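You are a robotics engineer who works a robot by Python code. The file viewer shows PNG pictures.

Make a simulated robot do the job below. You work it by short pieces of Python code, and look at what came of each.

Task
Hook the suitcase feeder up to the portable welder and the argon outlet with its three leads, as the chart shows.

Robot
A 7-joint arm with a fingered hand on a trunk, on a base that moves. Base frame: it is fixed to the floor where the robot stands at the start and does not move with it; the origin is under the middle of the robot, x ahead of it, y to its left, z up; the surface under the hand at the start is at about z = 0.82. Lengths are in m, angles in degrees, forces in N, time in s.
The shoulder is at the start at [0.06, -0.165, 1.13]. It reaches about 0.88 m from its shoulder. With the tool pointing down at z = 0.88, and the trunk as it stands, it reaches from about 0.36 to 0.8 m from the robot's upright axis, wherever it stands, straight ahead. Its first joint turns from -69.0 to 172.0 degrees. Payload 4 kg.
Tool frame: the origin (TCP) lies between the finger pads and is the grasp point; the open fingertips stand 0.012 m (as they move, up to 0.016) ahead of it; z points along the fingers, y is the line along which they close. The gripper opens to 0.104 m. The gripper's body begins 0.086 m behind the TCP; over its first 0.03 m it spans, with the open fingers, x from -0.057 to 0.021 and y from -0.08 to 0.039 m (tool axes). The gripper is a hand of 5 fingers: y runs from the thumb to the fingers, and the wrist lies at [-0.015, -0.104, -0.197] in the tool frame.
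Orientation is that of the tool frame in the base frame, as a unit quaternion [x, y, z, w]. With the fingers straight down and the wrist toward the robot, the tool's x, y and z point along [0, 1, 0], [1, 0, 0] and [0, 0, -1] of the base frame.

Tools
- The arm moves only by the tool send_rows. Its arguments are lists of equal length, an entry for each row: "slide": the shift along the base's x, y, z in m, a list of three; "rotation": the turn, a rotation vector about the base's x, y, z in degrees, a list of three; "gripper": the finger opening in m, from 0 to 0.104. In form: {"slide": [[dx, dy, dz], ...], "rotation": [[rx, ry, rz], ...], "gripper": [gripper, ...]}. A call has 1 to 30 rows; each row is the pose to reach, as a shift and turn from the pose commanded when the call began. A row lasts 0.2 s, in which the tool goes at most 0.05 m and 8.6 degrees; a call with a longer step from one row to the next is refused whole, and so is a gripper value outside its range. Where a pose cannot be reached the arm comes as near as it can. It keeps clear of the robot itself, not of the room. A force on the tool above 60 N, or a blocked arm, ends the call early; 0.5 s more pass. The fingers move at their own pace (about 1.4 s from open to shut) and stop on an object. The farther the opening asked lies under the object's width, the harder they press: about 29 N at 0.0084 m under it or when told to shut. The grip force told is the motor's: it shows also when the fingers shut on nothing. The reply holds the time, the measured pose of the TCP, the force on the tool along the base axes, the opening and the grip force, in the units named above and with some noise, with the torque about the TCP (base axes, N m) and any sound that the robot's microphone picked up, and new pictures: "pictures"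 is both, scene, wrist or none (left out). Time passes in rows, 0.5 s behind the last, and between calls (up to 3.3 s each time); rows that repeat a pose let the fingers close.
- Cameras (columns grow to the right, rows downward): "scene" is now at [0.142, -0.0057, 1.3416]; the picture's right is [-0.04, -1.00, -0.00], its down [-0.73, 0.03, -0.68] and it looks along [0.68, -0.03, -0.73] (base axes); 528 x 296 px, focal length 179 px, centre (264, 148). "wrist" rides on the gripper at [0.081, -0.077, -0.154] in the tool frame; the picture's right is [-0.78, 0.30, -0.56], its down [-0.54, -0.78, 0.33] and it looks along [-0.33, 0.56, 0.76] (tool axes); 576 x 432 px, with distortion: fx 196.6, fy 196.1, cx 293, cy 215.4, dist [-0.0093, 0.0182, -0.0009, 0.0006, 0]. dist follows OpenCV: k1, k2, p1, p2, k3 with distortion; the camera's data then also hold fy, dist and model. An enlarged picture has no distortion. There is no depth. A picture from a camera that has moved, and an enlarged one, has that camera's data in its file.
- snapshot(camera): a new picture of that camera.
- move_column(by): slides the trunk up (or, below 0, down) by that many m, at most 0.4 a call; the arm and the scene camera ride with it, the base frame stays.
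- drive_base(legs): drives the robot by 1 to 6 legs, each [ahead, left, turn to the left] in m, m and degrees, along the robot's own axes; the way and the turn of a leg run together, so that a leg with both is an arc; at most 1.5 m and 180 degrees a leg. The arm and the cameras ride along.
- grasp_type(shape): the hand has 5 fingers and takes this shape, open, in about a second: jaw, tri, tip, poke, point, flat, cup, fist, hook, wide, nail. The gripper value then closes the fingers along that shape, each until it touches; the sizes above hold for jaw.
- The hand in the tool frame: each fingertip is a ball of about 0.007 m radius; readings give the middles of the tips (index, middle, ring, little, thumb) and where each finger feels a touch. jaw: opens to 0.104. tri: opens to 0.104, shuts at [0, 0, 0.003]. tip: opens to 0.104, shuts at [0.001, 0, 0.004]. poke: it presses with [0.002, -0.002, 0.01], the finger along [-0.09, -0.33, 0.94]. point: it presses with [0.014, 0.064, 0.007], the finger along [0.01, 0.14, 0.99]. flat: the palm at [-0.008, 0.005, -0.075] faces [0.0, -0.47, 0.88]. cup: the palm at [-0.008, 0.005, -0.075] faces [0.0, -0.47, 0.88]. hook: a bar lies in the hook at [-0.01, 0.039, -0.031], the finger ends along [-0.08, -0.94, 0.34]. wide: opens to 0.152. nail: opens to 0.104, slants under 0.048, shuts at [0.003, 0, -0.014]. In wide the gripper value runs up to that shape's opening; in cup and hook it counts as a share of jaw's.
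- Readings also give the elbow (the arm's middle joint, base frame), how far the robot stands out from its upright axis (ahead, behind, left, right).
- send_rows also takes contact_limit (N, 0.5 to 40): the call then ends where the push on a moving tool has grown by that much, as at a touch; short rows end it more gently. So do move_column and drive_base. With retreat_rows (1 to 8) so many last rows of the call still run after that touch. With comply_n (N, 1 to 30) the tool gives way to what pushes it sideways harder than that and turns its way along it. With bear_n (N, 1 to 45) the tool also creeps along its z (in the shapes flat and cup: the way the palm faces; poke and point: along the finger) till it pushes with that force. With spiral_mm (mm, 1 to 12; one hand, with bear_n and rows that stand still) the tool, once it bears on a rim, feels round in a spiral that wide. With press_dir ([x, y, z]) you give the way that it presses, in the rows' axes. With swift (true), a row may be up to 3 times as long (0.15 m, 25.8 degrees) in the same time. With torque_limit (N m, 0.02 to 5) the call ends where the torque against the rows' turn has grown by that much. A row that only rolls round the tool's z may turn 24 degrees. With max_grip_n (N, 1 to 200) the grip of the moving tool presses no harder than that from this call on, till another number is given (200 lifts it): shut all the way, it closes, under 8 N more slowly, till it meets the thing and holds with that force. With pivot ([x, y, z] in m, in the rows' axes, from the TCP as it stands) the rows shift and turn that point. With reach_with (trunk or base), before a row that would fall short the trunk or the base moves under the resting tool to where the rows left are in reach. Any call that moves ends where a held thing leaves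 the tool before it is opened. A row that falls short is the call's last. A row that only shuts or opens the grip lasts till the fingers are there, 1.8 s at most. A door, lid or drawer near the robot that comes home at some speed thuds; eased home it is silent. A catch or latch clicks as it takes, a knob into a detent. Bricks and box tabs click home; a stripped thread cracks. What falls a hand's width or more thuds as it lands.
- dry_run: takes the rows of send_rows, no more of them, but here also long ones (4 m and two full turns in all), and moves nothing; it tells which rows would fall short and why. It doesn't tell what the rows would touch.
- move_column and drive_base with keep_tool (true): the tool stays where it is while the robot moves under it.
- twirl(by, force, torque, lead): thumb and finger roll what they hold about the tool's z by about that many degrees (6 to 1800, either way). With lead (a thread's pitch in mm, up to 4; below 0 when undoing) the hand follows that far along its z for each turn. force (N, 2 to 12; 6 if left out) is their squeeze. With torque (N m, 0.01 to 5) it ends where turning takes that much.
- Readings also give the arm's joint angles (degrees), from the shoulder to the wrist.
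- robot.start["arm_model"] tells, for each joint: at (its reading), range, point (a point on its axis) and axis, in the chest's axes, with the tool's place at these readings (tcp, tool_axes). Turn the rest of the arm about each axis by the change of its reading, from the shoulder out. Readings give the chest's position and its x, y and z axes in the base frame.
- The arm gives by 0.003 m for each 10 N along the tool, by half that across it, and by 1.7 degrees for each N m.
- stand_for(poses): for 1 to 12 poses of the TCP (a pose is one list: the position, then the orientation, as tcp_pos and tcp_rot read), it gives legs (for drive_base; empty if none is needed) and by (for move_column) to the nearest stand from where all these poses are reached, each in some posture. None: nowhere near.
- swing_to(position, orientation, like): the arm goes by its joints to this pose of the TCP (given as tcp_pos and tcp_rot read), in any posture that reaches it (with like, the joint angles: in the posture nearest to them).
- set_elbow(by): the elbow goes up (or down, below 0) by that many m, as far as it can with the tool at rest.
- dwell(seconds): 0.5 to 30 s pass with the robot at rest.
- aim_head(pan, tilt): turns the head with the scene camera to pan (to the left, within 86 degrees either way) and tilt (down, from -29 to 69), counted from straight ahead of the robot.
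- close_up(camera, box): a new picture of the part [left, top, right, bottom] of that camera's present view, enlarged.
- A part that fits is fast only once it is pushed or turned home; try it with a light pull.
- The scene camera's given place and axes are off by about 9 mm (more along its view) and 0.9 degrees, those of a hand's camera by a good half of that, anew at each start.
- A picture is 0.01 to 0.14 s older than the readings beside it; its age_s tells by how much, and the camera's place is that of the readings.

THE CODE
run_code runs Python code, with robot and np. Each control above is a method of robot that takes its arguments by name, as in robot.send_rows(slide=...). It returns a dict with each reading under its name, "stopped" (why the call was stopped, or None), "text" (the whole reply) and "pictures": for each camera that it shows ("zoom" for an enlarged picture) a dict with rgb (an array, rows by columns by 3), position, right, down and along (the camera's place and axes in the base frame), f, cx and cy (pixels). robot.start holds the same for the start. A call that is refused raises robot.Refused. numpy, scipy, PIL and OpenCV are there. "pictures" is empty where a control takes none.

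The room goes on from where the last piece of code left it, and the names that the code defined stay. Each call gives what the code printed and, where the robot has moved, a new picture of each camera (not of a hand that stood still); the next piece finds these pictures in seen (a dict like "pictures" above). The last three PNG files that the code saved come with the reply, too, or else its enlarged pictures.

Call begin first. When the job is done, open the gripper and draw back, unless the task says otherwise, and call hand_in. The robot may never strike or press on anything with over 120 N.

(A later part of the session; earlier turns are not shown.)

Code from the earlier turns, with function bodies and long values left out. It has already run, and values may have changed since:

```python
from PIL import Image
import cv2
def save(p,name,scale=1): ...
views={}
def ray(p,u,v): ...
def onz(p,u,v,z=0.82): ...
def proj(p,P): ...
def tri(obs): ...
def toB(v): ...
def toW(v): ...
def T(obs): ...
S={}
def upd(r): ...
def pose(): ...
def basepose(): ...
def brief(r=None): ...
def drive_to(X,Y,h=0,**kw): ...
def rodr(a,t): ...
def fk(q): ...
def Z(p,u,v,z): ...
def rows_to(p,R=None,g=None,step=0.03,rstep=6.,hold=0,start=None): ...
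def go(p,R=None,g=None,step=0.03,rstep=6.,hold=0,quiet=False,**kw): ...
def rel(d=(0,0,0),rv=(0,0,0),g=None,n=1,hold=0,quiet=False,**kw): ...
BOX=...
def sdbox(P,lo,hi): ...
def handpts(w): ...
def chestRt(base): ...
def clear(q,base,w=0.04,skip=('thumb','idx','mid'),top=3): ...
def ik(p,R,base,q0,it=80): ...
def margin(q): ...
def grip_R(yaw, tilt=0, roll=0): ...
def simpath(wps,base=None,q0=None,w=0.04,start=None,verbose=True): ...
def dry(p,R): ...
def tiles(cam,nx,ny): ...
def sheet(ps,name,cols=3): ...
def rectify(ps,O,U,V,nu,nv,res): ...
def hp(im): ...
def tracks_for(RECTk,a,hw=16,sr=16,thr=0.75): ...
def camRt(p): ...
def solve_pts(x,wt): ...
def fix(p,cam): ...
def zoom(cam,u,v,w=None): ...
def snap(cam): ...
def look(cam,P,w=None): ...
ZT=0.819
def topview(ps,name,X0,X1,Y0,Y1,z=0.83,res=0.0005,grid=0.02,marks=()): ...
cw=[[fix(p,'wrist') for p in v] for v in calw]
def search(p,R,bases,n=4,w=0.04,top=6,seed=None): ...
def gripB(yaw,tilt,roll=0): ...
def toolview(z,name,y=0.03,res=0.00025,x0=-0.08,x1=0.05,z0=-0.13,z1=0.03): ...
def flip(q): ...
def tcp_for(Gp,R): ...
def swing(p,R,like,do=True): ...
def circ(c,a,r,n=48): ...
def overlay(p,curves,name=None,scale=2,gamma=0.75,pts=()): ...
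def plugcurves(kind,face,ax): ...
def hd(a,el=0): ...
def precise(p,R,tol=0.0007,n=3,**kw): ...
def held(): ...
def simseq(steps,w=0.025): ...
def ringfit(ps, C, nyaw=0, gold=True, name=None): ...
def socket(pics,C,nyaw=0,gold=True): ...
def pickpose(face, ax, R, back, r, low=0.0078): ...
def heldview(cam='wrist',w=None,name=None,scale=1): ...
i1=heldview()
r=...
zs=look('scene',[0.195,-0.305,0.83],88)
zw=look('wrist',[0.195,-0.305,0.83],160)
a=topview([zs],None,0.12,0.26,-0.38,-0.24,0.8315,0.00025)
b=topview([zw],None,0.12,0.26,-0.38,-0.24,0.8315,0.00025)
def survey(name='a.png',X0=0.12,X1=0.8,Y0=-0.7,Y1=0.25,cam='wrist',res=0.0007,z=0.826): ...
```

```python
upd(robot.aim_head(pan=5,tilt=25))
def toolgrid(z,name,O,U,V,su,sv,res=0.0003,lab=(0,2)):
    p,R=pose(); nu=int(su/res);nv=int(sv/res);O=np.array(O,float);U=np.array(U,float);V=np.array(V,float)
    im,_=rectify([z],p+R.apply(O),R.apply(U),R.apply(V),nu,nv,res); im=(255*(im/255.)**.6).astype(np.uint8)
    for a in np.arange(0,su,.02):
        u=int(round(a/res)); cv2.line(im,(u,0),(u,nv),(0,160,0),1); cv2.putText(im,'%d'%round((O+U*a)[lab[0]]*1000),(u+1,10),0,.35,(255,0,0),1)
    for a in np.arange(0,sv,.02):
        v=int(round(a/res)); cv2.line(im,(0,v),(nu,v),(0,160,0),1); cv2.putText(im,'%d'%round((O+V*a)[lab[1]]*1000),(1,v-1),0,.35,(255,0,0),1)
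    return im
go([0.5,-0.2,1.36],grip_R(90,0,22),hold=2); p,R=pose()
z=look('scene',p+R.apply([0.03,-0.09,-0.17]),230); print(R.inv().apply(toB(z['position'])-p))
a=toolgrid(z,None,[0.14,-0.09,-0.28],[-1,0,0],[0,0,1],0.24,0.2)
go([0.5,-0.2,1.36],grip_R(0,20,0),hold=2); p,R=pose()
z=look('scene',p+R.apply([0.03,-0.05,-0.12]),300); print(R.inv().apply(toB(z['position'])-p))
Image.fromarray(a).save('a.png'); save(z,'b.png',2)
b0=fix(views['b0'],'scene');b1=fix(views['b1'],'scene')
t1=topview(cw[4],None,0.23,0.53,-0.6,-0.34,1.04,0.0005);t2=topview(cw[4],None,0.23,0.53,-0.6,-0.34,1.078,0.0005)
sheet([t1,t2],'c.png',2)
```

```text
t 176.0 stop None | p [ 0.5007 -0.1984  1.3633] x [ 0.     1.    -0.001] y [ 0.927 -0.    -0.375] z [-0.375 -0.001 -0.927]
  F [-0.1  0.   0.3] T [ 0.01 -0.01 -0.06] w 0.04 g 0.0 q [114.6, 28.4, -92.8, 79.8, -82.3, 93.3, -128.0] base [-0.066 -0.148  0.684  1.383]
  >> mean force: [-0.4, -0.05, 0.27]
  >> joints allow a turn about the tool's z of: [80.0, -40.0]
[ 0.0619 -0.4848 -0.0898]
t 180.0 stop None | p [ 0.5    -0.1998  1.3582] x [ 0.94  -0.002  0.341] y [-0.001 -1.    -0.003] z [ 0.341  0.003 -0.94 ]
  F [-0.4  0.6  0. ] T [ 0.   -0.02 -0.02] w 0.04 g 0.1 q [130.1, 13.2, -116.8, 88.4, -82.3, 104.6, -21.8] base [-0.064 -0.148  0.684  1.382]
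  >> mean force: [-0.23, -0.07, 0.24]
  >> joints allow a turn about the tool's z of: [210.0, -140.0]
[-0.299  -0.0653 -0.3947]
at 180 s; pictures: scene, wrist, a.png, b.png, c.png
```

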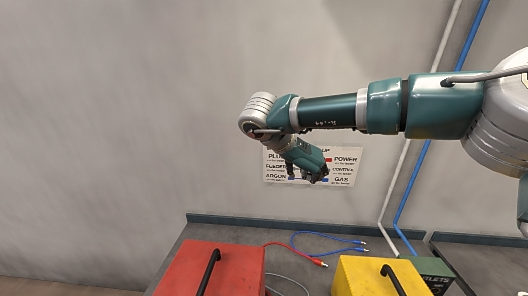

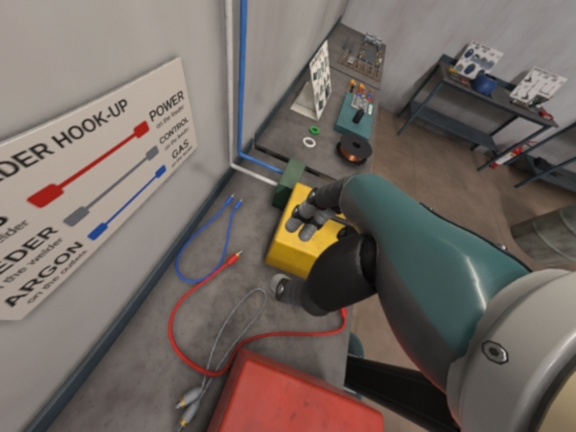

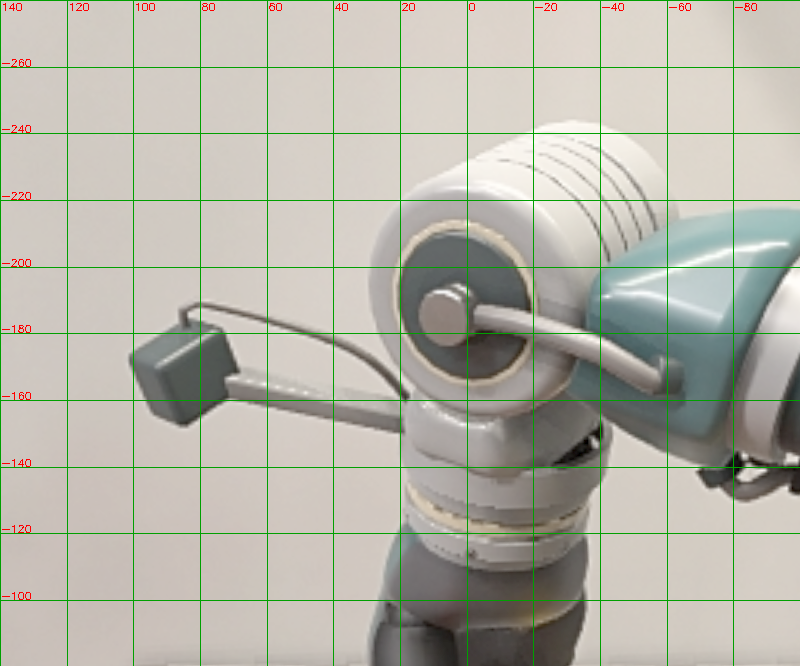

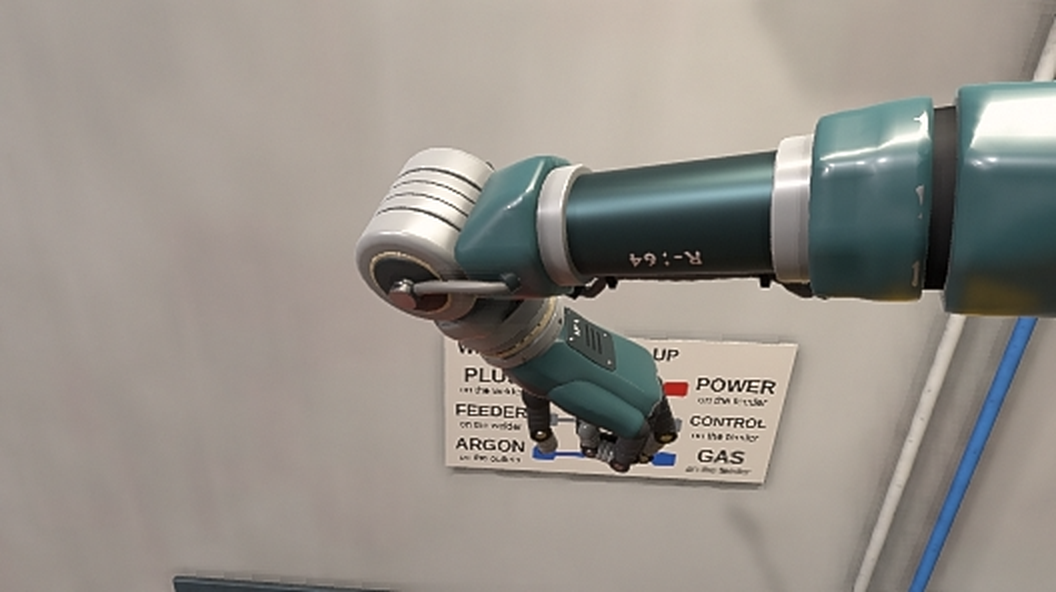

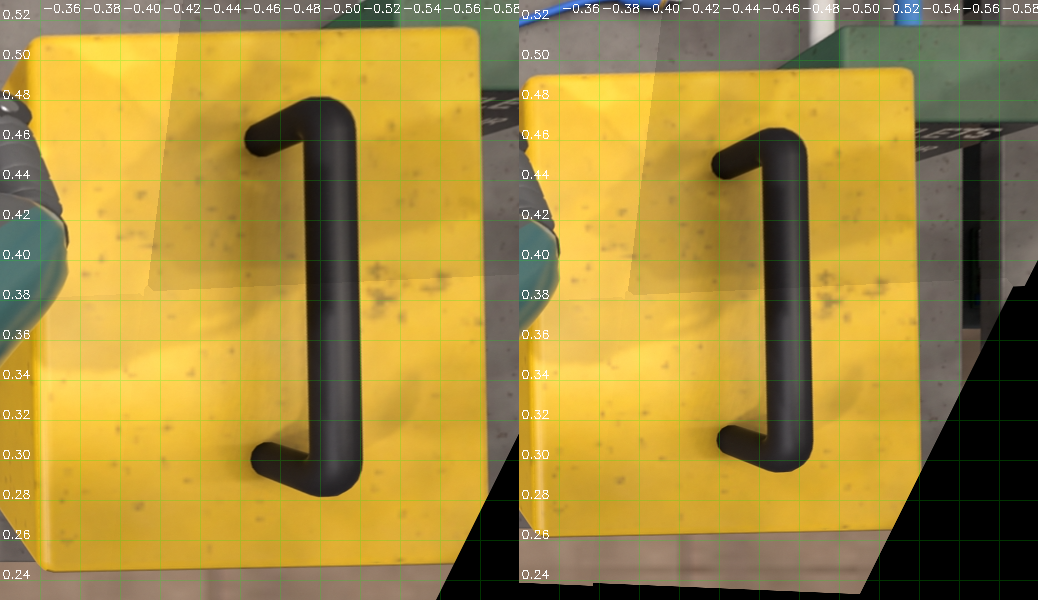

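```python
def handpts(w):
    h=w/2
    L=[('thumb',[0,-h-.007,.003],.009),('thumb',[0,-h-.02,-.018],.011),('thumbb',[.005,-max(.04,h*.5+.03),-.075],.02),
    ('idx',[.009,h+.007,.004],.007),('mid',[-.009,h+.007,.004],.007),('idx2',[.009,h*.6+.034,-.035],.01),('mid2',[-.009,h*.6+.034,-.035],.01),
    ('ring',[-.03,.028,-.037],.01),('little',[-.047,.024,-.046],.01),('kn',[.006,.028,-.085],.014),('kn',[-.044,.024,-.088],.014),
    ('palm',[-.017,-.02,-.105],.038),('palm',[-.015,-.062,-.142],.038),('wrist',[-.015,-.104,-.197],.053),('cam',[.085,-.085,-.167],.021),('camarm',[.045,-.085,-.16],.008)]
    return [l[0] for l in L],np.array([l[1] for l in L]),np.array([l[2] for l in L])
BOX.update({'feeder':([0.2425,-0.586,ZT],[0.515,-0.356,1.04]),'fhandle':([0.29,-0.484,1.03],[0.47,-0.46,1.089]),'welder':([0.209,-0.098,ZT],[0.485,0.183,1.09]),'bench':([0.151,-2.5,0.78],[0.8,0.375,ZT])})
tl=14
for b in [(-0.3,-0.3,0,1.25),(-0.3,-0.15,0,1.2),(-0.33,-0.4,0,1.2)]:
    print(b); q,e=ik([0.19,-0.3,1.1],grip_R(-68,tl),b,[110,15,-120,95,-95,105,70]); print(q.round(0),e)
    simpath([([0.195,-0.305,0.836],grip_R(-68,tl)),([0.19,-0.305,0.91],grip_R(-68,tl)),([0.17,-0.38,0.91],grip_R(-35,tl)),([0.165,-0.5,0.91],grip_R(-10,tl,5)),([0.18,-0.474,0.897],grip_R(1,tl,5)),([0.222,-0.474,0.897],grip_R(1,tl,5))],base=b,q0=q,start=([0.19,-0.3,1.1],grip_R(-68,tl)))
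```

```text
(-0.3, -0.3, 0, 1.25)
[ 109.    2. -114.   68.  -51.  114.   42.] 0.0001972183550960692
[ 0.195 -0.305  0.836] err 0.0000 margin 3 worst (0.023, 'feeder', 'cam') q [  81.   -5. -126.   50.  -64.   96.   34.] [(0.023, 'feeder', 'cam'), (0.036, 'bench', 'ring')]
[ 0.19  -0.305  0.91 ] err 0.0000 margin 16 worst (0.023, 'feeder', 'cam') q [  91.   -1. -123.   62.  -61.   99.   39.] [(0.047, 'feeder', 'cam'), (0.058, 'welder', 'wrist')]
[ 0.17 -0.38  0.91] err 0.0000 margin 17 worst (0.036, 'feeder', 'cam') q [  98.    9. -129.   91.  -78.   92.   24.] [(0.036, 'feeder', 'cam'), (0.11, 'fhandle', 'cam')]
[ 0.165 -0.5    0.91 ] err 0.0000 margin 6 worst (0.033, 'feeder', 'cam') q [ 108.   30. -141.  114. -104.   78.    9.] [(0.043, 'feeder', 'cam'), (0.054, 'fhandle', 'cam')]
[ 0.18  -0.474  0.897] err 0.0000 margin 6 worst (0.03, 'feeder', 'cam') q [ 106.   27. -141.  113. -110.   76.    4.] [(0.03, 'feeder', 'cam'), (0.068, 'fhandle', 'cam')]
[ 0.222 -0.474  0.897] err 0.0000 margin 6 worst (0.003, 'feeder', 'idx') q [ 105.   25. -140.  104. -107.   74.   -3.] [(0.003, 'feeder', 'idx'), (0.041, 'fhandle', 'cam')]
(-0.3, -0.15, 0, 1.2)
[ 121.   21. -125.   82.  -52.  114.   30.] 0.000197319109852528
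[ 0.195 -0.305  0.836] err 0.0000 margin 3 worst (0.023, 'feeder', 'cam') q [  95.   16. -133.   74.  -65.   91.   30.] [(0.023, 'feeder', 'cam'), (0.036, 'bench', 'ring')]
[ 0.19  -0.305  0.91 ] err 0.0000 margin 15 worst (0.023, 'feeder', 'cam') q [ 103.   19. -131.   81.  -62.   96.   32.] [(0.047, 'feeder', 'cam'), (0.058, 'welder', 'wrist')]
[ 0.17 -0.38  0.91] err 0.0000 margin 9 worst (0.036, 'feeder', 'cam') q [ 111.   30. -138.  104.  -84.   89.   14.] [(0.036, 'feeder', 'cam'), (0.11, 'fhandle', 'cam')]
[ 0.165 -0.5    0.91 ] err 0.0002 margin 1 worst (0.033, 'feeder', 'cam') q [ 120.   58. -146.  116. -114.   81.  -15.] [(0.043, 'feeder', 'cam'), (0.054, 'fhandle', 'cam')]
[ 0.18  -0.474  0.897] err 0.0000 margin 1 worst (0.03, 'feeder', 'cam') q [ 117.   55. -146.  116. -119.   76.  -19.] [(0.03, 'feeder', 'cam'), (0.068, 'fhandle', 'cam')]
[ 0.222 -0.474  0.897] err 0.0000 margin 2 worst (0.003, 'feeder', 'idx') q [ 115.   50. -143.  108. -115.   74.  -23.] [(0.003, 'feeder', 'idx'), (0.041, 'fhandle', 'cam')]
(-0.33, -0.4, 0, 1.2)
[ 112.  -22. -146.   26.  -23.  114.   21.] 0.08813894797231715
[ 0.195 -0.305  0.836] err 0.1008 margin 1 worst (-0.038, 'feeder', 'cam') q [  73.  -22. -105.   10.  -86.  113.   21.] [(-0.038, 'feeder', 'cam'), (0.031, 'bench', 'ring')]
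[ 0.19  -0.305  0.91 ] err 0.0598 margin 1 worst (-0.023, 'feeder', 'cam') q [  86.  -22. -118.   27.  -63.  114.   29.] [(0.047, 'feeder', 'cam'), (0.058, 'welder', 'wrist')]
[ 0.17 -0.38  0.91] err 0.0002 margin 4 worst (0.036, 'feeder', 'cam') q [  98.   -4. -121.   73.  -73.  102.   20.] [(0.036, 'feeder', 'cam'), (0.11, 'fhandle', 'cam')]
[ 0.165 -0.5    0.91 ] err 0.0000 margin 15 worst (0.033, 'feeder', 'cam') q [ 107.   19. -127.  105.  -93.   88.    7.] [(0.043, 'feeder', 'cam'), (0.054, 'fhandle', 'cam')]
[ 0.18  -0.474  0.897] err 0.0000 margin 19 worst (0.03, 'feeder', 'cam') q [ 105.   16. -128.  103.  -98.   85.    0.] [(0.03, 'feeder', 'cam'), (0.068, 'fhandle', 'cam')]
[ 0.222 -0.474  0.897] err 0.0000 margin 19 worst (0.003, 'feeder', 'idx') q [ 104.   15. -128.   94.  -98.   84.   -7.] [(0.003, 'feeder', 'idx'), (0.041, 'fhandle', 'cam')]
at 180 s; pictures: none, as the robot has not moved
```

```python
drive_to(-0.3,-0.27); brief()
simseq([('go',[0.2,-0.3,1.22],grip_R(-30,tl)),('keep',[-0.3,-0.27,0,1.27]),('go',[0.19,-0.3,1.08],grip_R(-45,tl)),('go',[0.195,-0.30,0.95],grip_R(-68,tl))])
go([0.2,-0.3,1.22],grip_R(-30,tl),quiet=True)
upd(robot.move_column(by=-0.11)); brief()
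go([0.19,-0.3,1.05],grip_R(-45,tl),quiet=True)
go([0.193,-0.30,0.94],grip_R(-68,tl),g=0.04,step=0.015,hold=1)
print(clear(S['joint angles'],basepose()))
upd(robot.aim_head(pan=-5,tilt=55))
face=np.array([0.204,-0.3235,0.8315]);ax=hd(-66)
zs=look('scene',face,88); zw=look('wrist',face,100)
overlay(zs,plugcurves('red',face,ax),'a.png'); overlay(zw,plugcurves('red',face,ax),'b.png',1.5);
```

```text
t 182.4 stop None | p [ 0.2635 -0.3273  1.3598] x [ 0.939 -0.004  0.343] y [-0.003 -1.    -0.003] z [ 0.343  0.002 -0.939]
  F [0.6 0.3 0.5] T [ 0.    0.01 -0.03] w 0.04 g 0.1 q [130.1, 13.3, -116.7, 88.6, -82.4, 104.5, -21.8] base [-0.303 -0.272  0.548  1.382]
[ 0.2  -0.3   1.22] err 0.0000 margin 8 worst (0.18, 'feeder', 'idx') q [ 116.    6. -120.   85.  -67.  106.   12.] [(0.18, 'feeder', 'idx'), (0.203, 'fhandle', 'idx')]
keep [-0.3  -0.27  0.    1.27] tcp [ 0.2    -0.2999  1.22  ] err 0.0002 margin 1 worst (0.18, 'feeder', 'idx') q [ 127.    5. -119.   81.  -60.  114.    5.]
[ 0.19 -0.3   1.08] err 0.0000 margin 3 worst (0.072, 'feeder', 'idx') q [ 114.    3. -125.   81.  -57.  103.   23.] [(0.072, 'feeder', 'idx'), (0.137, 'welder', 'palm')]
[ 0.195 -0.3    0.95 ] err 0.0000 margin 13 worst (0.06, 'feeder', 'thumb') q [  97.   -0. -131.   66.  -53.   96.   35.] [(0.06, 'feeder', 'thumb'), (0.063, 'welder', 'wrist')]
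t 186.0 stop None | p [ 0.2047 -0.3002  1.1108] x [ 0.841 -0.484  0.243] y [-0.499 -0.867  0.   ] z [ 0.21  -0.121 -0.97 ]
  F [-0.1 -0.4  0.2] T [-0.02 -0.02  0.04] w 0.04 g 0.1 q [116.0, 5.4, -120.4, 85.2, -66.7, 106.3, 12.2] base [-0.302 -0.271  0.561  1.271]
t 188.9 stop None | p [ 0.1943 -0.2981  0.9411] x [ 0.363 -0.9    0.241] y [-0.927 -0.375 -0.002] z [ 0.092 -0.223 -0.97 ]
  F [-0.4 -0.3 -0.4] T [ 0.01 -0.02 -0.01] w 0.04 g 0.1 q [94.3, 2.7, -124.3, 66.3, -59.2, 98.7, 38.4] base [-0.301 -0.271  0.561  1.265]
  >> joints allow a turn about the tool's z of: [120.0, -220.0]
[(0.058, 'welder', 'wrist'), (0.063, 'feeder', 'thumb'), (0.14, 'fhandle', 'cam')]
at 190 s; pictures: scene, wrist, a.png, b.png
```

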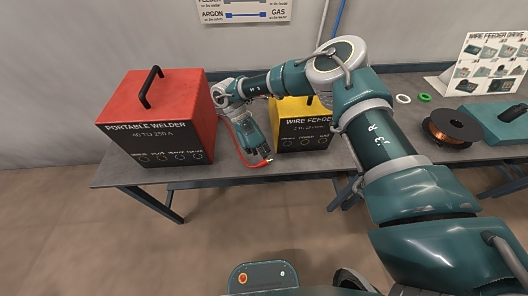

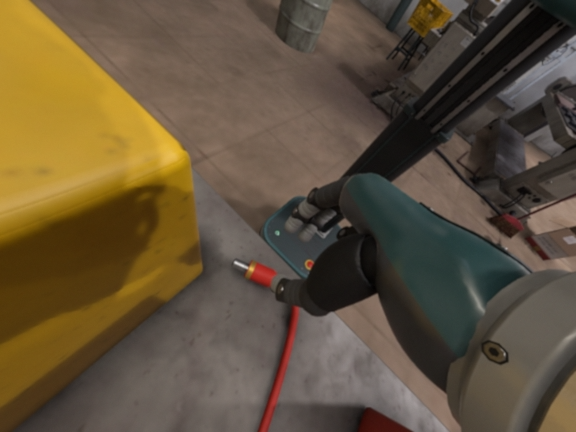

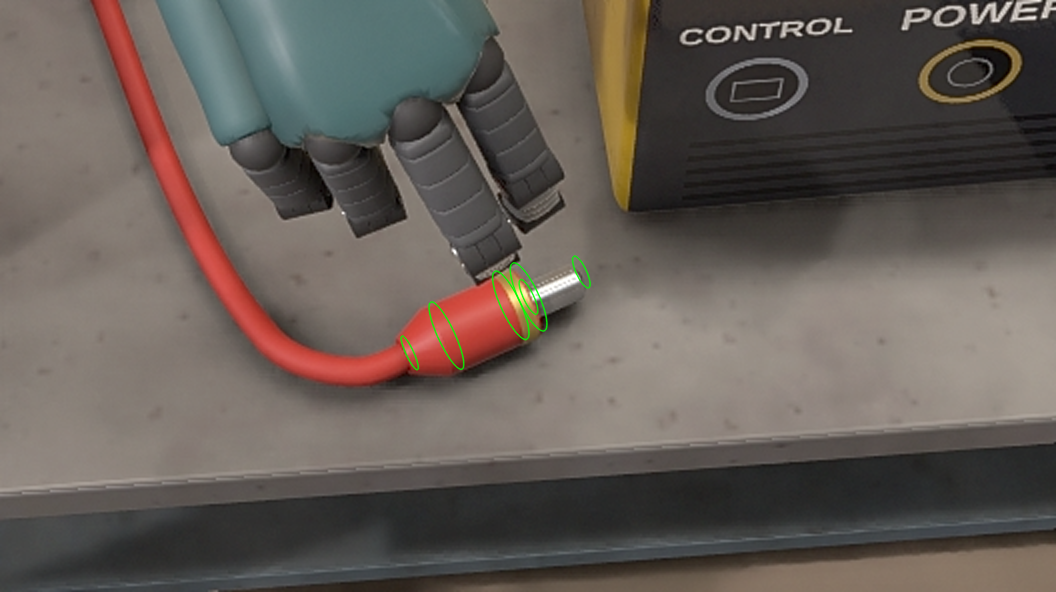

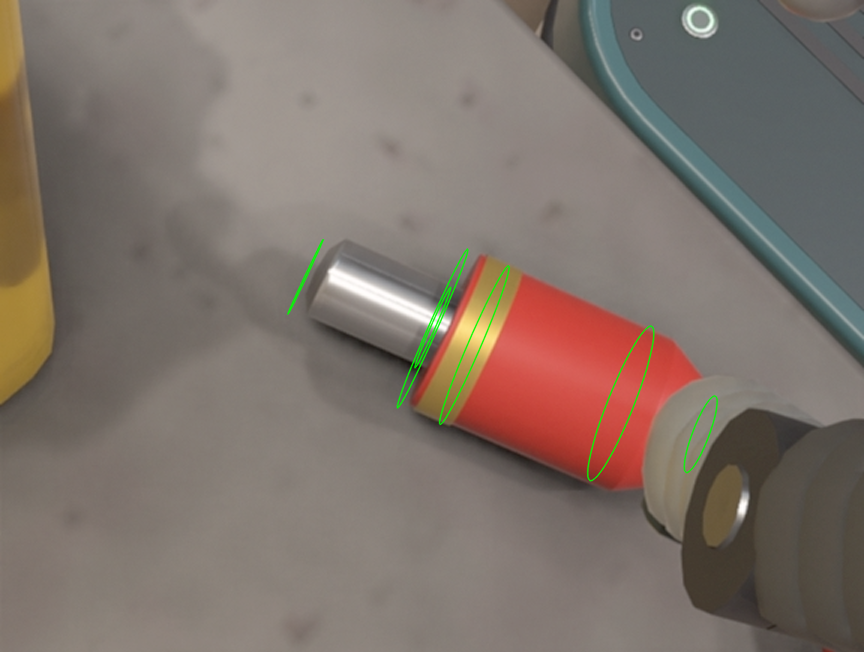

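```python
tip=toB(onz(zw,322/1.5,280/1.5,0.8315)); fc=toB(onz(zw,447/1.5,333/1.5,0.8315)); rear=toB(onz(zw,640/1.5,414/1.5,0.8315))
print(tip,fc,rear,np.degrees(np.arctan2(*(tip-rear)[[1,0]])), T([(zw,322/1.5,280/1.5),(zs,578/2,281/2)]))
face=fc; h=np.degrees(np.arctan2(*(tip-rear)[[1,0]])); ax=hd(h)
def pickpose(face,ax,R,back,r,low=0.0008):
    tips=np.array([[0.0085,r+.0055,0.004],[-0.009,r+.0055,0.004],[0,-r-.0065,0.0025]]); rad=np.array([.0075,.0075,.0098]); tw=R.apply(tips)
    mid=R.apply([0,0,0.003]); p=face-back*ax-mid; p[2]=ZT+low-(tw[:,2]-rad).min()
    print('tip heights',(p+tw)[:,2]-ZT); return p
RN=grip_R(h,13,0)
tp=pickpose(face,ax,RN,0.0195,0.0125); print(tp)
def grab(tp,R,w_open,w_obj,gfinal,pre=0.025):
    precise(tp+[0,0,pre],R,g=w_open,contact_limit=4,step=0.015)
    if S['stopped']: return
    go(tp+[0,0,0.0025],R,step=0.004,contact_limit=3,hold=1,quiet=True)
    if S['stopped']: return
    rel(g=w_obj+0.005,hold=1,quiet=True)
    d=tp-pose()[0]; rel([d[0],d[1],0],hold=1,quiet=True); rel([0,0,tp[2]-pose()[0][2]],n=2,hold=1)
grab(tp,RN,0.04,0.025,0.01)
overlay(look('wrist',face,100),plugcurves('red',face,ax),'b.png',1.5);
```

```text
[ 0.2112 -0.3404  0.8315] [ 0.2031 -0.3212  0.8315] [ 0.1901 -0.2906  0.8315] -67.09824455574206 (array([ 0.2104, -0.3413,  0.8284]), [0.0005, 0.0005])
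tip heights [0.0122 0.0083 0.0118]
[ 0.1952 -0.3026  0.8332]
t 195.5 stop None | p [ 0.1931 -0.3024  0.859 ] x [ 0.381 -0.896  0.228] y [-0.92  -0.392 -0.   ] z [ 0.09  -0.21  -0.974]
  F [0.4 0.5 0.2] T [ 0.01  0.01 -0.02] w 0.04 g 0.0 q [83.3, 1.0, -124.0, 57.8, -66.7, 95.5, 34.5] base [-0.301 -0.27   0.561  1.265]
  >> joints allow a turn about the tool's z of: [120.0, -220.0]
t 199.5 stop None | p [ 0.1946 -0.3034  0.8333] x [ 0.382 -0.896  0.226] y [-0.92  -0.392  0.   ] z [ 0.088 -0.208 -0.974]
  F [-0.1  0.2  0.1] T [ 0.    0.03 -0.02] w 0.0302 g 0.1 q [79.2, -0.1, -122.6, 53.3, -70.0, 95.6, 33.0] base [-0.301 -0.27   0.561  1.266]
  >> touch: [-, [-0.0127, 0.0204, 0.0111], -, -, -]
  >> joints allow a turn about the tool's z of: [120.0, -220.0]
at 200 s; pictures: scene, wrist, b.png
```

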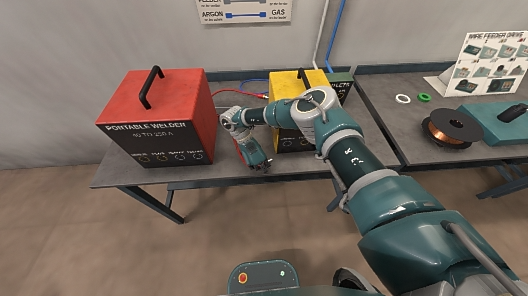

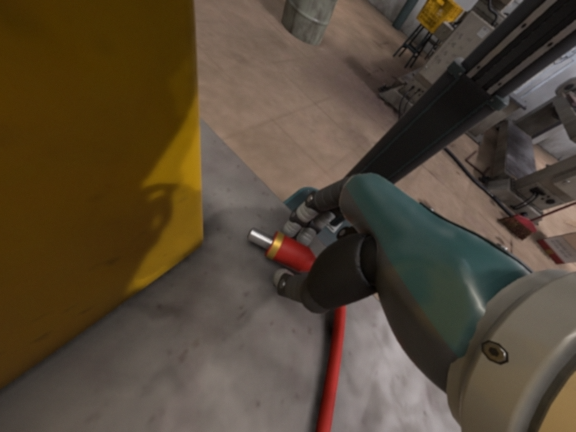

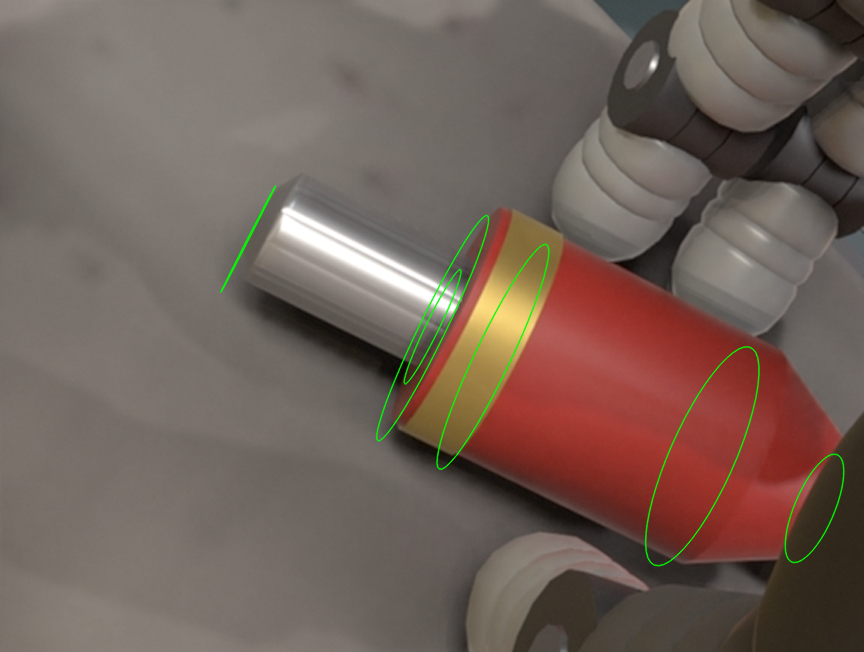

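```python
rel(-0.002*ax+[0,0,0.0005],hold=1,quiet=True)
rel(g=0.022,hold=2,quiet=True)
rel(g=0.010,hold=4); print(S['fingertips'])
def inhand(name=None,w=100):
    z=look('wrist',pose()[0]+pose()[1].apply([0.012,0,0.004]),w); return z
z0=inhand()
rel([0,0,0.02],n=4,hold=2); print(S['fingertips']); z1_=inhand()
upd(robot.dwell(seconds=5)); brief(); print(S['fingertips']); z2_=inhand()
sheet([z0,z1_,z2_],'a.png',3)
```

```text
t 203.2 stop None | p [ 0.1947 -0.2993  0.8345] x [ 0.379 -0.897  0.228] y [-0.921 -0.389 -0.001] z [ 0.09  -0.21  -0.974]
  F [ 0.8  0.7 -0.9] T [-0.01  0.01 -0.05] w 0.0186 g 28.7 q [79.1, -0.3, -122.5, 53.2, -70.0, 95.6, 33.3] base [-0.301 -0.27   0.561  1.266]
  >> mean force: [0.15, 0.3, 0.17]
  >> touch: [[0.0098, 0.0125, 0.004], [-0.006, 0.0131, 0.0015], -, -, [-0.0001, -0.0119, 0.0015]]
  >> joints allow a turn about the tool's z of: [110.0, -220.0]
[[0.0106, 0.0167, 0.0042], [-0.0072, 0.0163, 0.0034], [-0.0258, -0.0042, -0.0647], [-0.0372, -0.0046, -0.0706], [0.0, -0.017, 0.0021]]
t 204.5 stop None | p [ 0.1942 -0.2989  0.8541] x [ 0.379 -0.897  0.228] y [-0.921 -0.389 -0.001] z [ 0.09  -0.21  -0.974]
  F [ 0.4 -0.1 -0.8] T [-0.   -0.01 -0.03] w 0.0183 g 28.3 q [81.5, 0.8, -121.6, 56.4, -69.2, 96.7, 34.7] base [-0.301 -0.27   0.561  1.266]
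  >> mean force: [0.12, 0.05, -0.74]
  >> touch: [[0.0097, 0.0123, 0.004], [-0.0067, 0.0121, 0.0018], -, -, [0.0005, -0.0126, 0.0021]]
  >> joints allow a turn about the tool's z of: [120.0, -220.0]
[[0.0106, 0.0167, 0.0042], [-0.0072, 0.0163, 0.0034], [-0.0258, -0.0042, -0.0647], [-0.037, -0.0069, -0.0707], [0.0011, -0.0165, 0.0021]]
t 209.5 stop None | p [ 0.1942 -0.299   0.8539] x [ 0.381 -0.896  0.226] y [-0.92  -0.391  0.   ] z [ 0.088 -0.208 -0.974]
  F [ 1.   0.4 -1.5] T [-0.02  0.01 -0.07] w 0.0174 g 25.3 q [81.5, 0.8, -121.6, 56.3, -69.2, 96.8, 34.7] base [-0.301 -0.27   0.561  1.266]
  >> mean force: [0.36, 0.15, -1.07]
  >> touch: [[0.0084, 0.0114, 0.0036], [-0.0079, 0.012, 0.003], -, -, [0.0004, -0.0125, 0.0024]]
[[0.0073, 0.016, 0.0047], [-0.0087, 0.0165, 0.0034], [-0.0258, -0.0042, -0.0647], [-0.037, -0.0069, -0.0707], [0.0001, -0.0169, 0.002]]
at 210 s; pictures: scene, wrist, a.png
```

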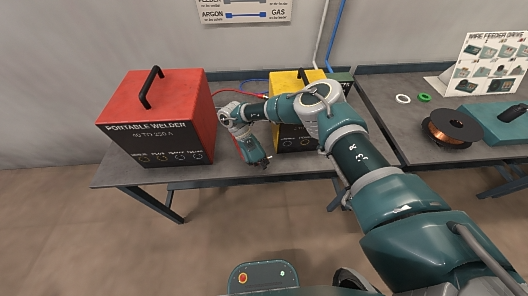

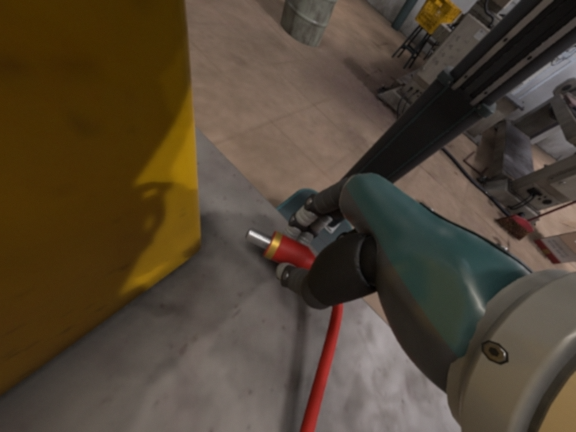

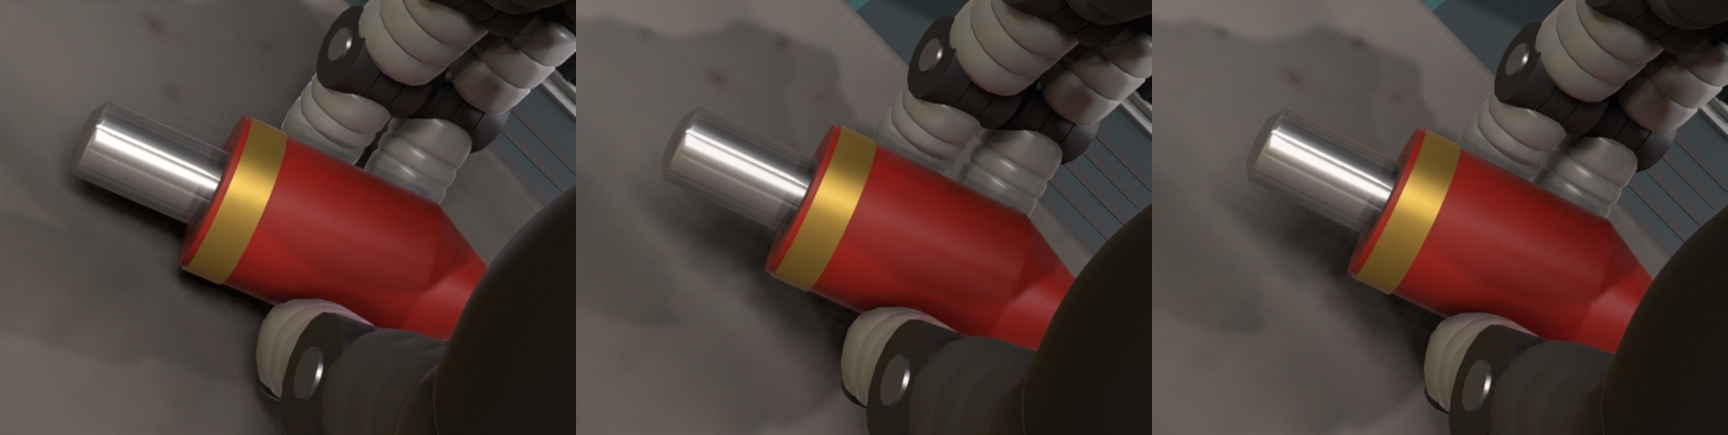

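```python
zz=[]
for i in range(3):
    upd(robot.dwell(seconds=5)); print(S['time_s'],S['width'],S['grasp_force'],S.get('touch'),S['fingertips'][:2],S['fingertips'][4]); zz.append(inhand())
sheet(zz,'a.png',3)
```

```text
214.8 0.0175 26.0 [[0.0084, 0.0129, 0.0041], [-0.0092, 0.0113, 0.0031], None, None, [-0.0003, -0.0117, 0.0024]] [[0.006, 0.0169, 0.0042], [-0.009, 0.0144, 0.0042]] [0.0001, -0.0169, 0.002]
219.8 0.0176 26.7 [[0.0079, 0.0117, 0.0039], [-0.0064, 0.0114, 0.0032], None, None, [0.0006, -0.0117, 0.0017]] [[0.0081, 0.0164, 0.0034], [-0.0079, 0.0141, 0.0034]] [0.0001, -0.0169, 0.002]
224.8 0.0172 26.1 [[0.0094, 0.0122, 0.0039], [-0.0086, 0.0112, 0.0021], None, None, [0.0002, -0.013, 0.0018]] [[0.0092, 0.0157, 0.0049], [-0.0097, 0.0146, 0.0028]] [0.0001, -0.0169, 0.002]
at 225 s; pictures: scene, wrist, a.png
```

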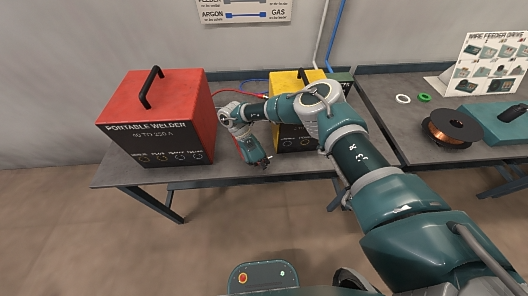

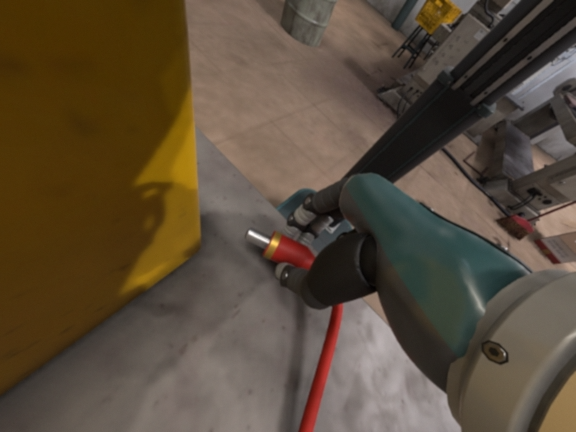

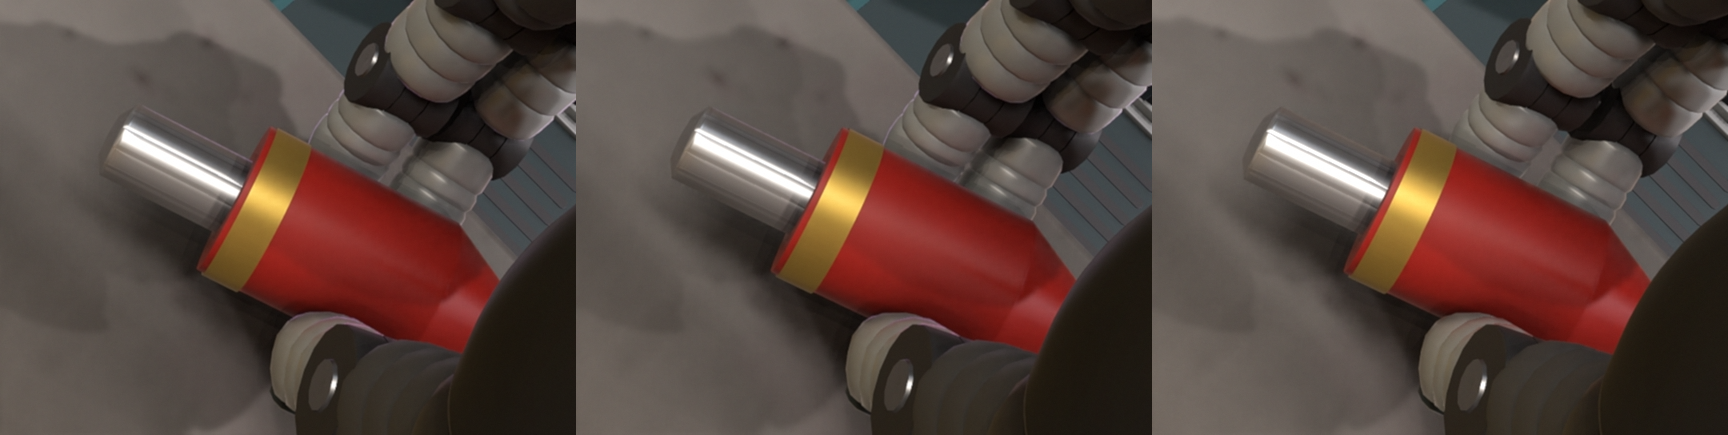

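```python
zz=[]
for p,R in [([0.19,-0.305,0.905],grip_R(-67,13)),([0.175,-0.37,0.905],grip_R(-45,13)),([0.17,-0.44,0.905],grip_R(-30,13))]:
    r=go(p,R,step=0.012,rstep=4,hold=1); zz.append(inhand())
    if r['stopped'] or np.linalg.norm(S['wrist_force'])>7: break
sheet(zz,'a.png',3)
save(look('scene',[0.3,-0.3,0.85],264),'b.png',2)
```

```text
t 226.2 stop None | p [ 0.1901 -0.3062  0.9058] x [ 0.377 -0.898  0.225] y [-0.922 -0.388 -0.002] z [ 0.089 -0.207 -0.974]
  F [ 3.8  2.  -2.4] T [-0.06  0.04 -0.18] w 0.0172 g 25.0 q [87.6, 5.1, -119.4, 65.7, -67.1, 99.0, 38.6] base [-0.3   -0.27   0.574  1.265]
  >> touch: [[0.0098, 0.0122, 0.0046], [-0.0086, 0.0091, 0.0017], -, -, [0.0033, -0.0141, 0.0022]]
  >> joints allow a turn about the tool's z of: [120.0, -220.0]
t 228.2 stop None | p [ 0.1746 -0.3698  0.9043] x [ 0.688 -0.691  0.222] y [-0.709 -0.705  0.002] z [ 0.155 -0.159 -0.975]
  F [ 0.6 -0.1 -1.8] T [-0.03 -0.02 -0.02] w 0.0177 g 26.6 q [92.3, 13.9, -124.3, 85.2, -79.2, 95.1, 27.7] base [-0.301 -0.272  0.512  1.268]
  >> touch: [[0.0097, 0.0095, 0.002], [-0.0101, 0.013, 0.0032], -, -, [-0.007, -0.012, 0.0017]]
  >> joints allow a turn about the tool's z of: [140.0, -200.0]
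t 230.6 stop None | p [ 0.17   -0.4407  0.9041] x [ 0.845 -0.486  0.223] y [-0.498 -0.867 -0.002] z [ 0.194 -0.109 -0.975]
  F [-0.5 -0.  -1. ] T [-0.02  0.01 -0.03] w 0.0157 g 18.8 q [96.0, 23.9, -129.7, 98.4, -92.0, 91.2, 18.1] base [-0.302 -0.273  0.561  1.27 ]
  >> touch: [[0.01, 0.0104, 0.0034], [-0.0091, 0.0083, 0.0016], -, -, [-0.0006, -0.015, 0.0035]]
  >> joints allow a turn about the tool's z of: [160.0, -100.0]
at 231 s; pictures: scene, wrist, a.png, b.png
```

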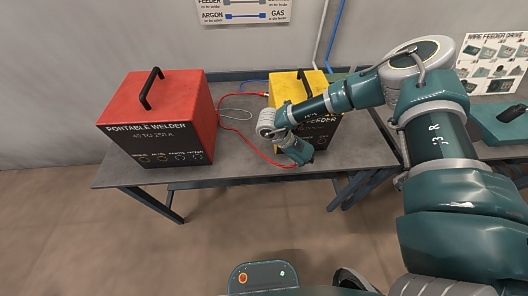

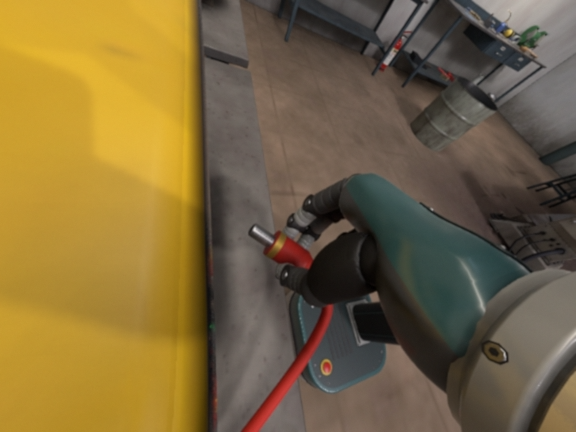

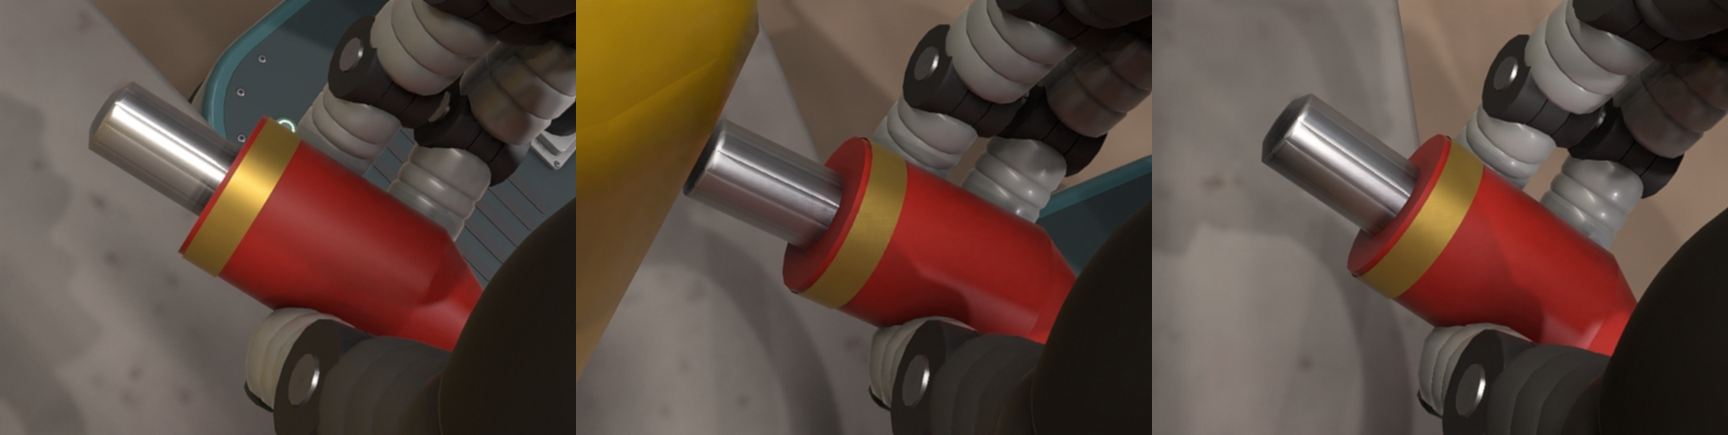

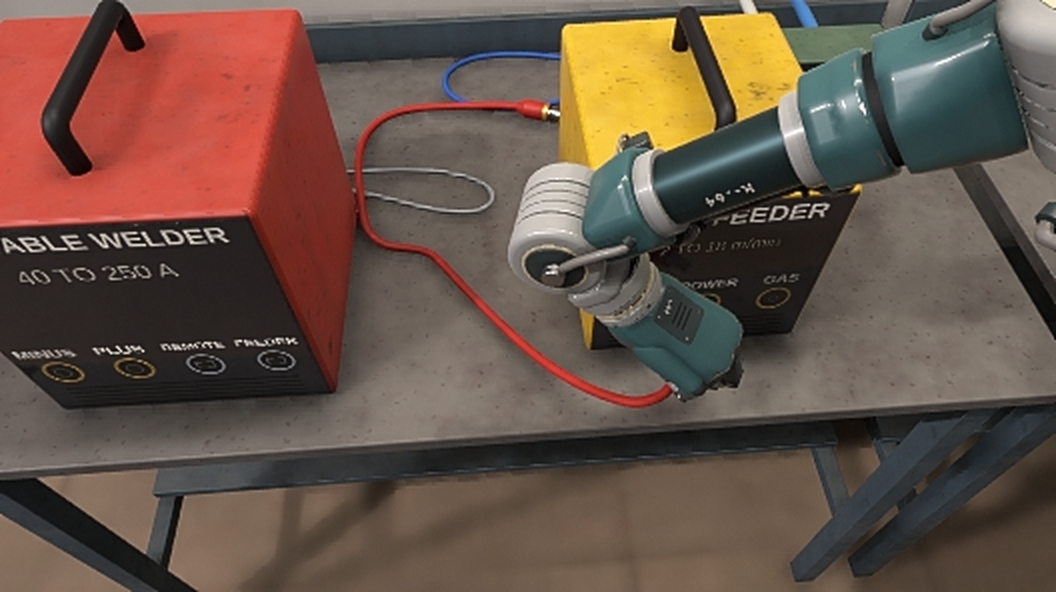

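```python
simseq([('go',[0.18,-0.32,0.90],grip_R(-15,8)),('go',[0.235,-0.29,0.86],grip_R(8,3)),('go',[0.235,-0.29,0.835],grip_R(8,3))])
r=go([0.18,-0.32,0.90],grip_R(-15,8),step=0.02)
if not r['stopped']: r=go([0.235,-0.29,0.855],grip_R(8,3),step=0.02)
z0=inhand()
if not r['stopped']:
    r=rel([0,0,-0.022],n=4,contact_limit=3)
    rel(g=0.04,hold=2)
    rel([0,0,0.05],n=4,hold=1)
zw=inhand(w=160); sheet([z0,zw],'a.png',2)
save(look('scene',[0.3,-0.3,0.85],264),'b.png',2)
```

```text
[ 0.18 -0.32  0.9 ] err 0.0000 margin 18 worst (0.024, 'feeder', 'cam') q [  92.    8. -125.   88.  -90.   93.    8.] [(0.053, 'feeder', 'idx'), (0.066, 'welder', 'wrist')]
[ 0.235 -0.29   0.86 ] err 0.0000 margin 19 worst (0.012, 'feeder', 'idx2') q [  88.    2. -128.   75.  -99.   86.  -19.] [(0.016, 'feeder', 'idx2'), (0.041, 'welder', 'wrist')]
[ 0.235 -0.29   0.835] err 0.0002 margin 18 worst (0.016, 'feeder', 'idx2') q [  85.    1. -129.   72. -100.   84.  -19.] [(0.016, 'feeder', 'idx2'), (0.041, 'bench', 'mid2')]
t 232.8 stop None | p [ 0.179  -0.3202  0.9009] x [ 0.957 -0.255  0.142] y [-0.258 -0.966  0.004] z [ 0.136 -0.041 -0.99 ]
  F [-0.2 -1.  -1.5] T [-0.02 -0.02  0.04] w 0.0149 g 16.3 q [92.8, 9.3, -122.8, 90.4, -90.6, 95.6, 8.7] base [-0.302 -0.271  0.561  1.26 ]
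  >> touch: [[0.009, 0.0098, 0.0028], [-0.0078, 0.0088, 0.0026], -, -, [-0.0001, -0.0138, 0.0038]]
  >> joints allow a turn about the tool's z of: [170.0, -120.0]
t 234.1 stop None | p [ 0.2376 -0.2904  0.8544] x [0.988 0.144 0.05 ] y [ 0.145 -0.99  -0.001] z [ 0.049  0.008 -0.999]
  F [-0.4 -0.1 -2.5] T [-0.02  0.01 -0.02] w 0.0149 g 16.9 q [84.5, 5.5, -120.4, 76.7, -105.5, 92.0, -19.9] base [-0.301 -0.271  0.561  1.262]
  >> touch: [[0.0086, 0.0094, 0.0028], [-0.0083, 0.0094, 0.0029], -, -, [-0.0004, -0.0142, 0.0033]]
  >> joints allow a turn about the tool's z of: [210.0, -150.0]
t 235.3 stop None | p [ 0.2381 -0.2899  0.8329] x [0.989 0.142 0.05 ] y [ 0.143 -0.99  -0.001] z [ 0.049  0.008 -0.999]
  F [-0.  -0.1 -0.1] T [ 0.02 -0.01  0.03] w 0.0153 g 18.2 q [82.1, 4.3, -121.4, 73.8, -106.6, 90.3, -20.0] base [-0.301 -0.271  0.561  1.262]
  >> touch: [[0.0087, 0.0116, 0.0026], [-0.009, 0.0094, 0.0032], -, -, [0.0001, -0.0144, 0.0025]]
  >> joints allow a turn about the tool's z of: [210.0, -150.0]
t 237.1 stop None | p [ 0.2384 -0.2895  0.8333] x [0.989 0.142 0.049] y [ 0.143 -0.99   0.001] z [ 0.049  0.006 -0.999]
  F [-0.2 -0.2 -1. ] T [-0.01 -0.02  0.01] w 0.0389 g 0.1 q [82.1, 4.3, -121.4, 73.7, -106.6, 90.3, -20.0] base [-0.301 -0.271  0.561  1.262]
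  >> mean force: [-0.12, -0.17, -0.52]
  >> joints allow a turn about the tool's z of: [210.0, -150.0]
t 238.5 stop None | p [ 0.2365 -0.2898  0.883 ] x [0.989 0.142 0.049] y [ 0.143 -0.99   0.001] z [ 0.049  0.006 -0.999]
  F [ 0.   0.3 -0.1] T [ 0.01  0.01 -0.02] w 0.0389 g 0.1 q [87.4, 6.5, -118.9, 79.7, -103.9, 94.1, -19.6] base [-0.301 -0.271  0.561  1.262]
  >> joints allow a turn about the tool's z of: [210.0, -140.0]
at 238 s; pictures: scene, wrist, a.png, b.png
```

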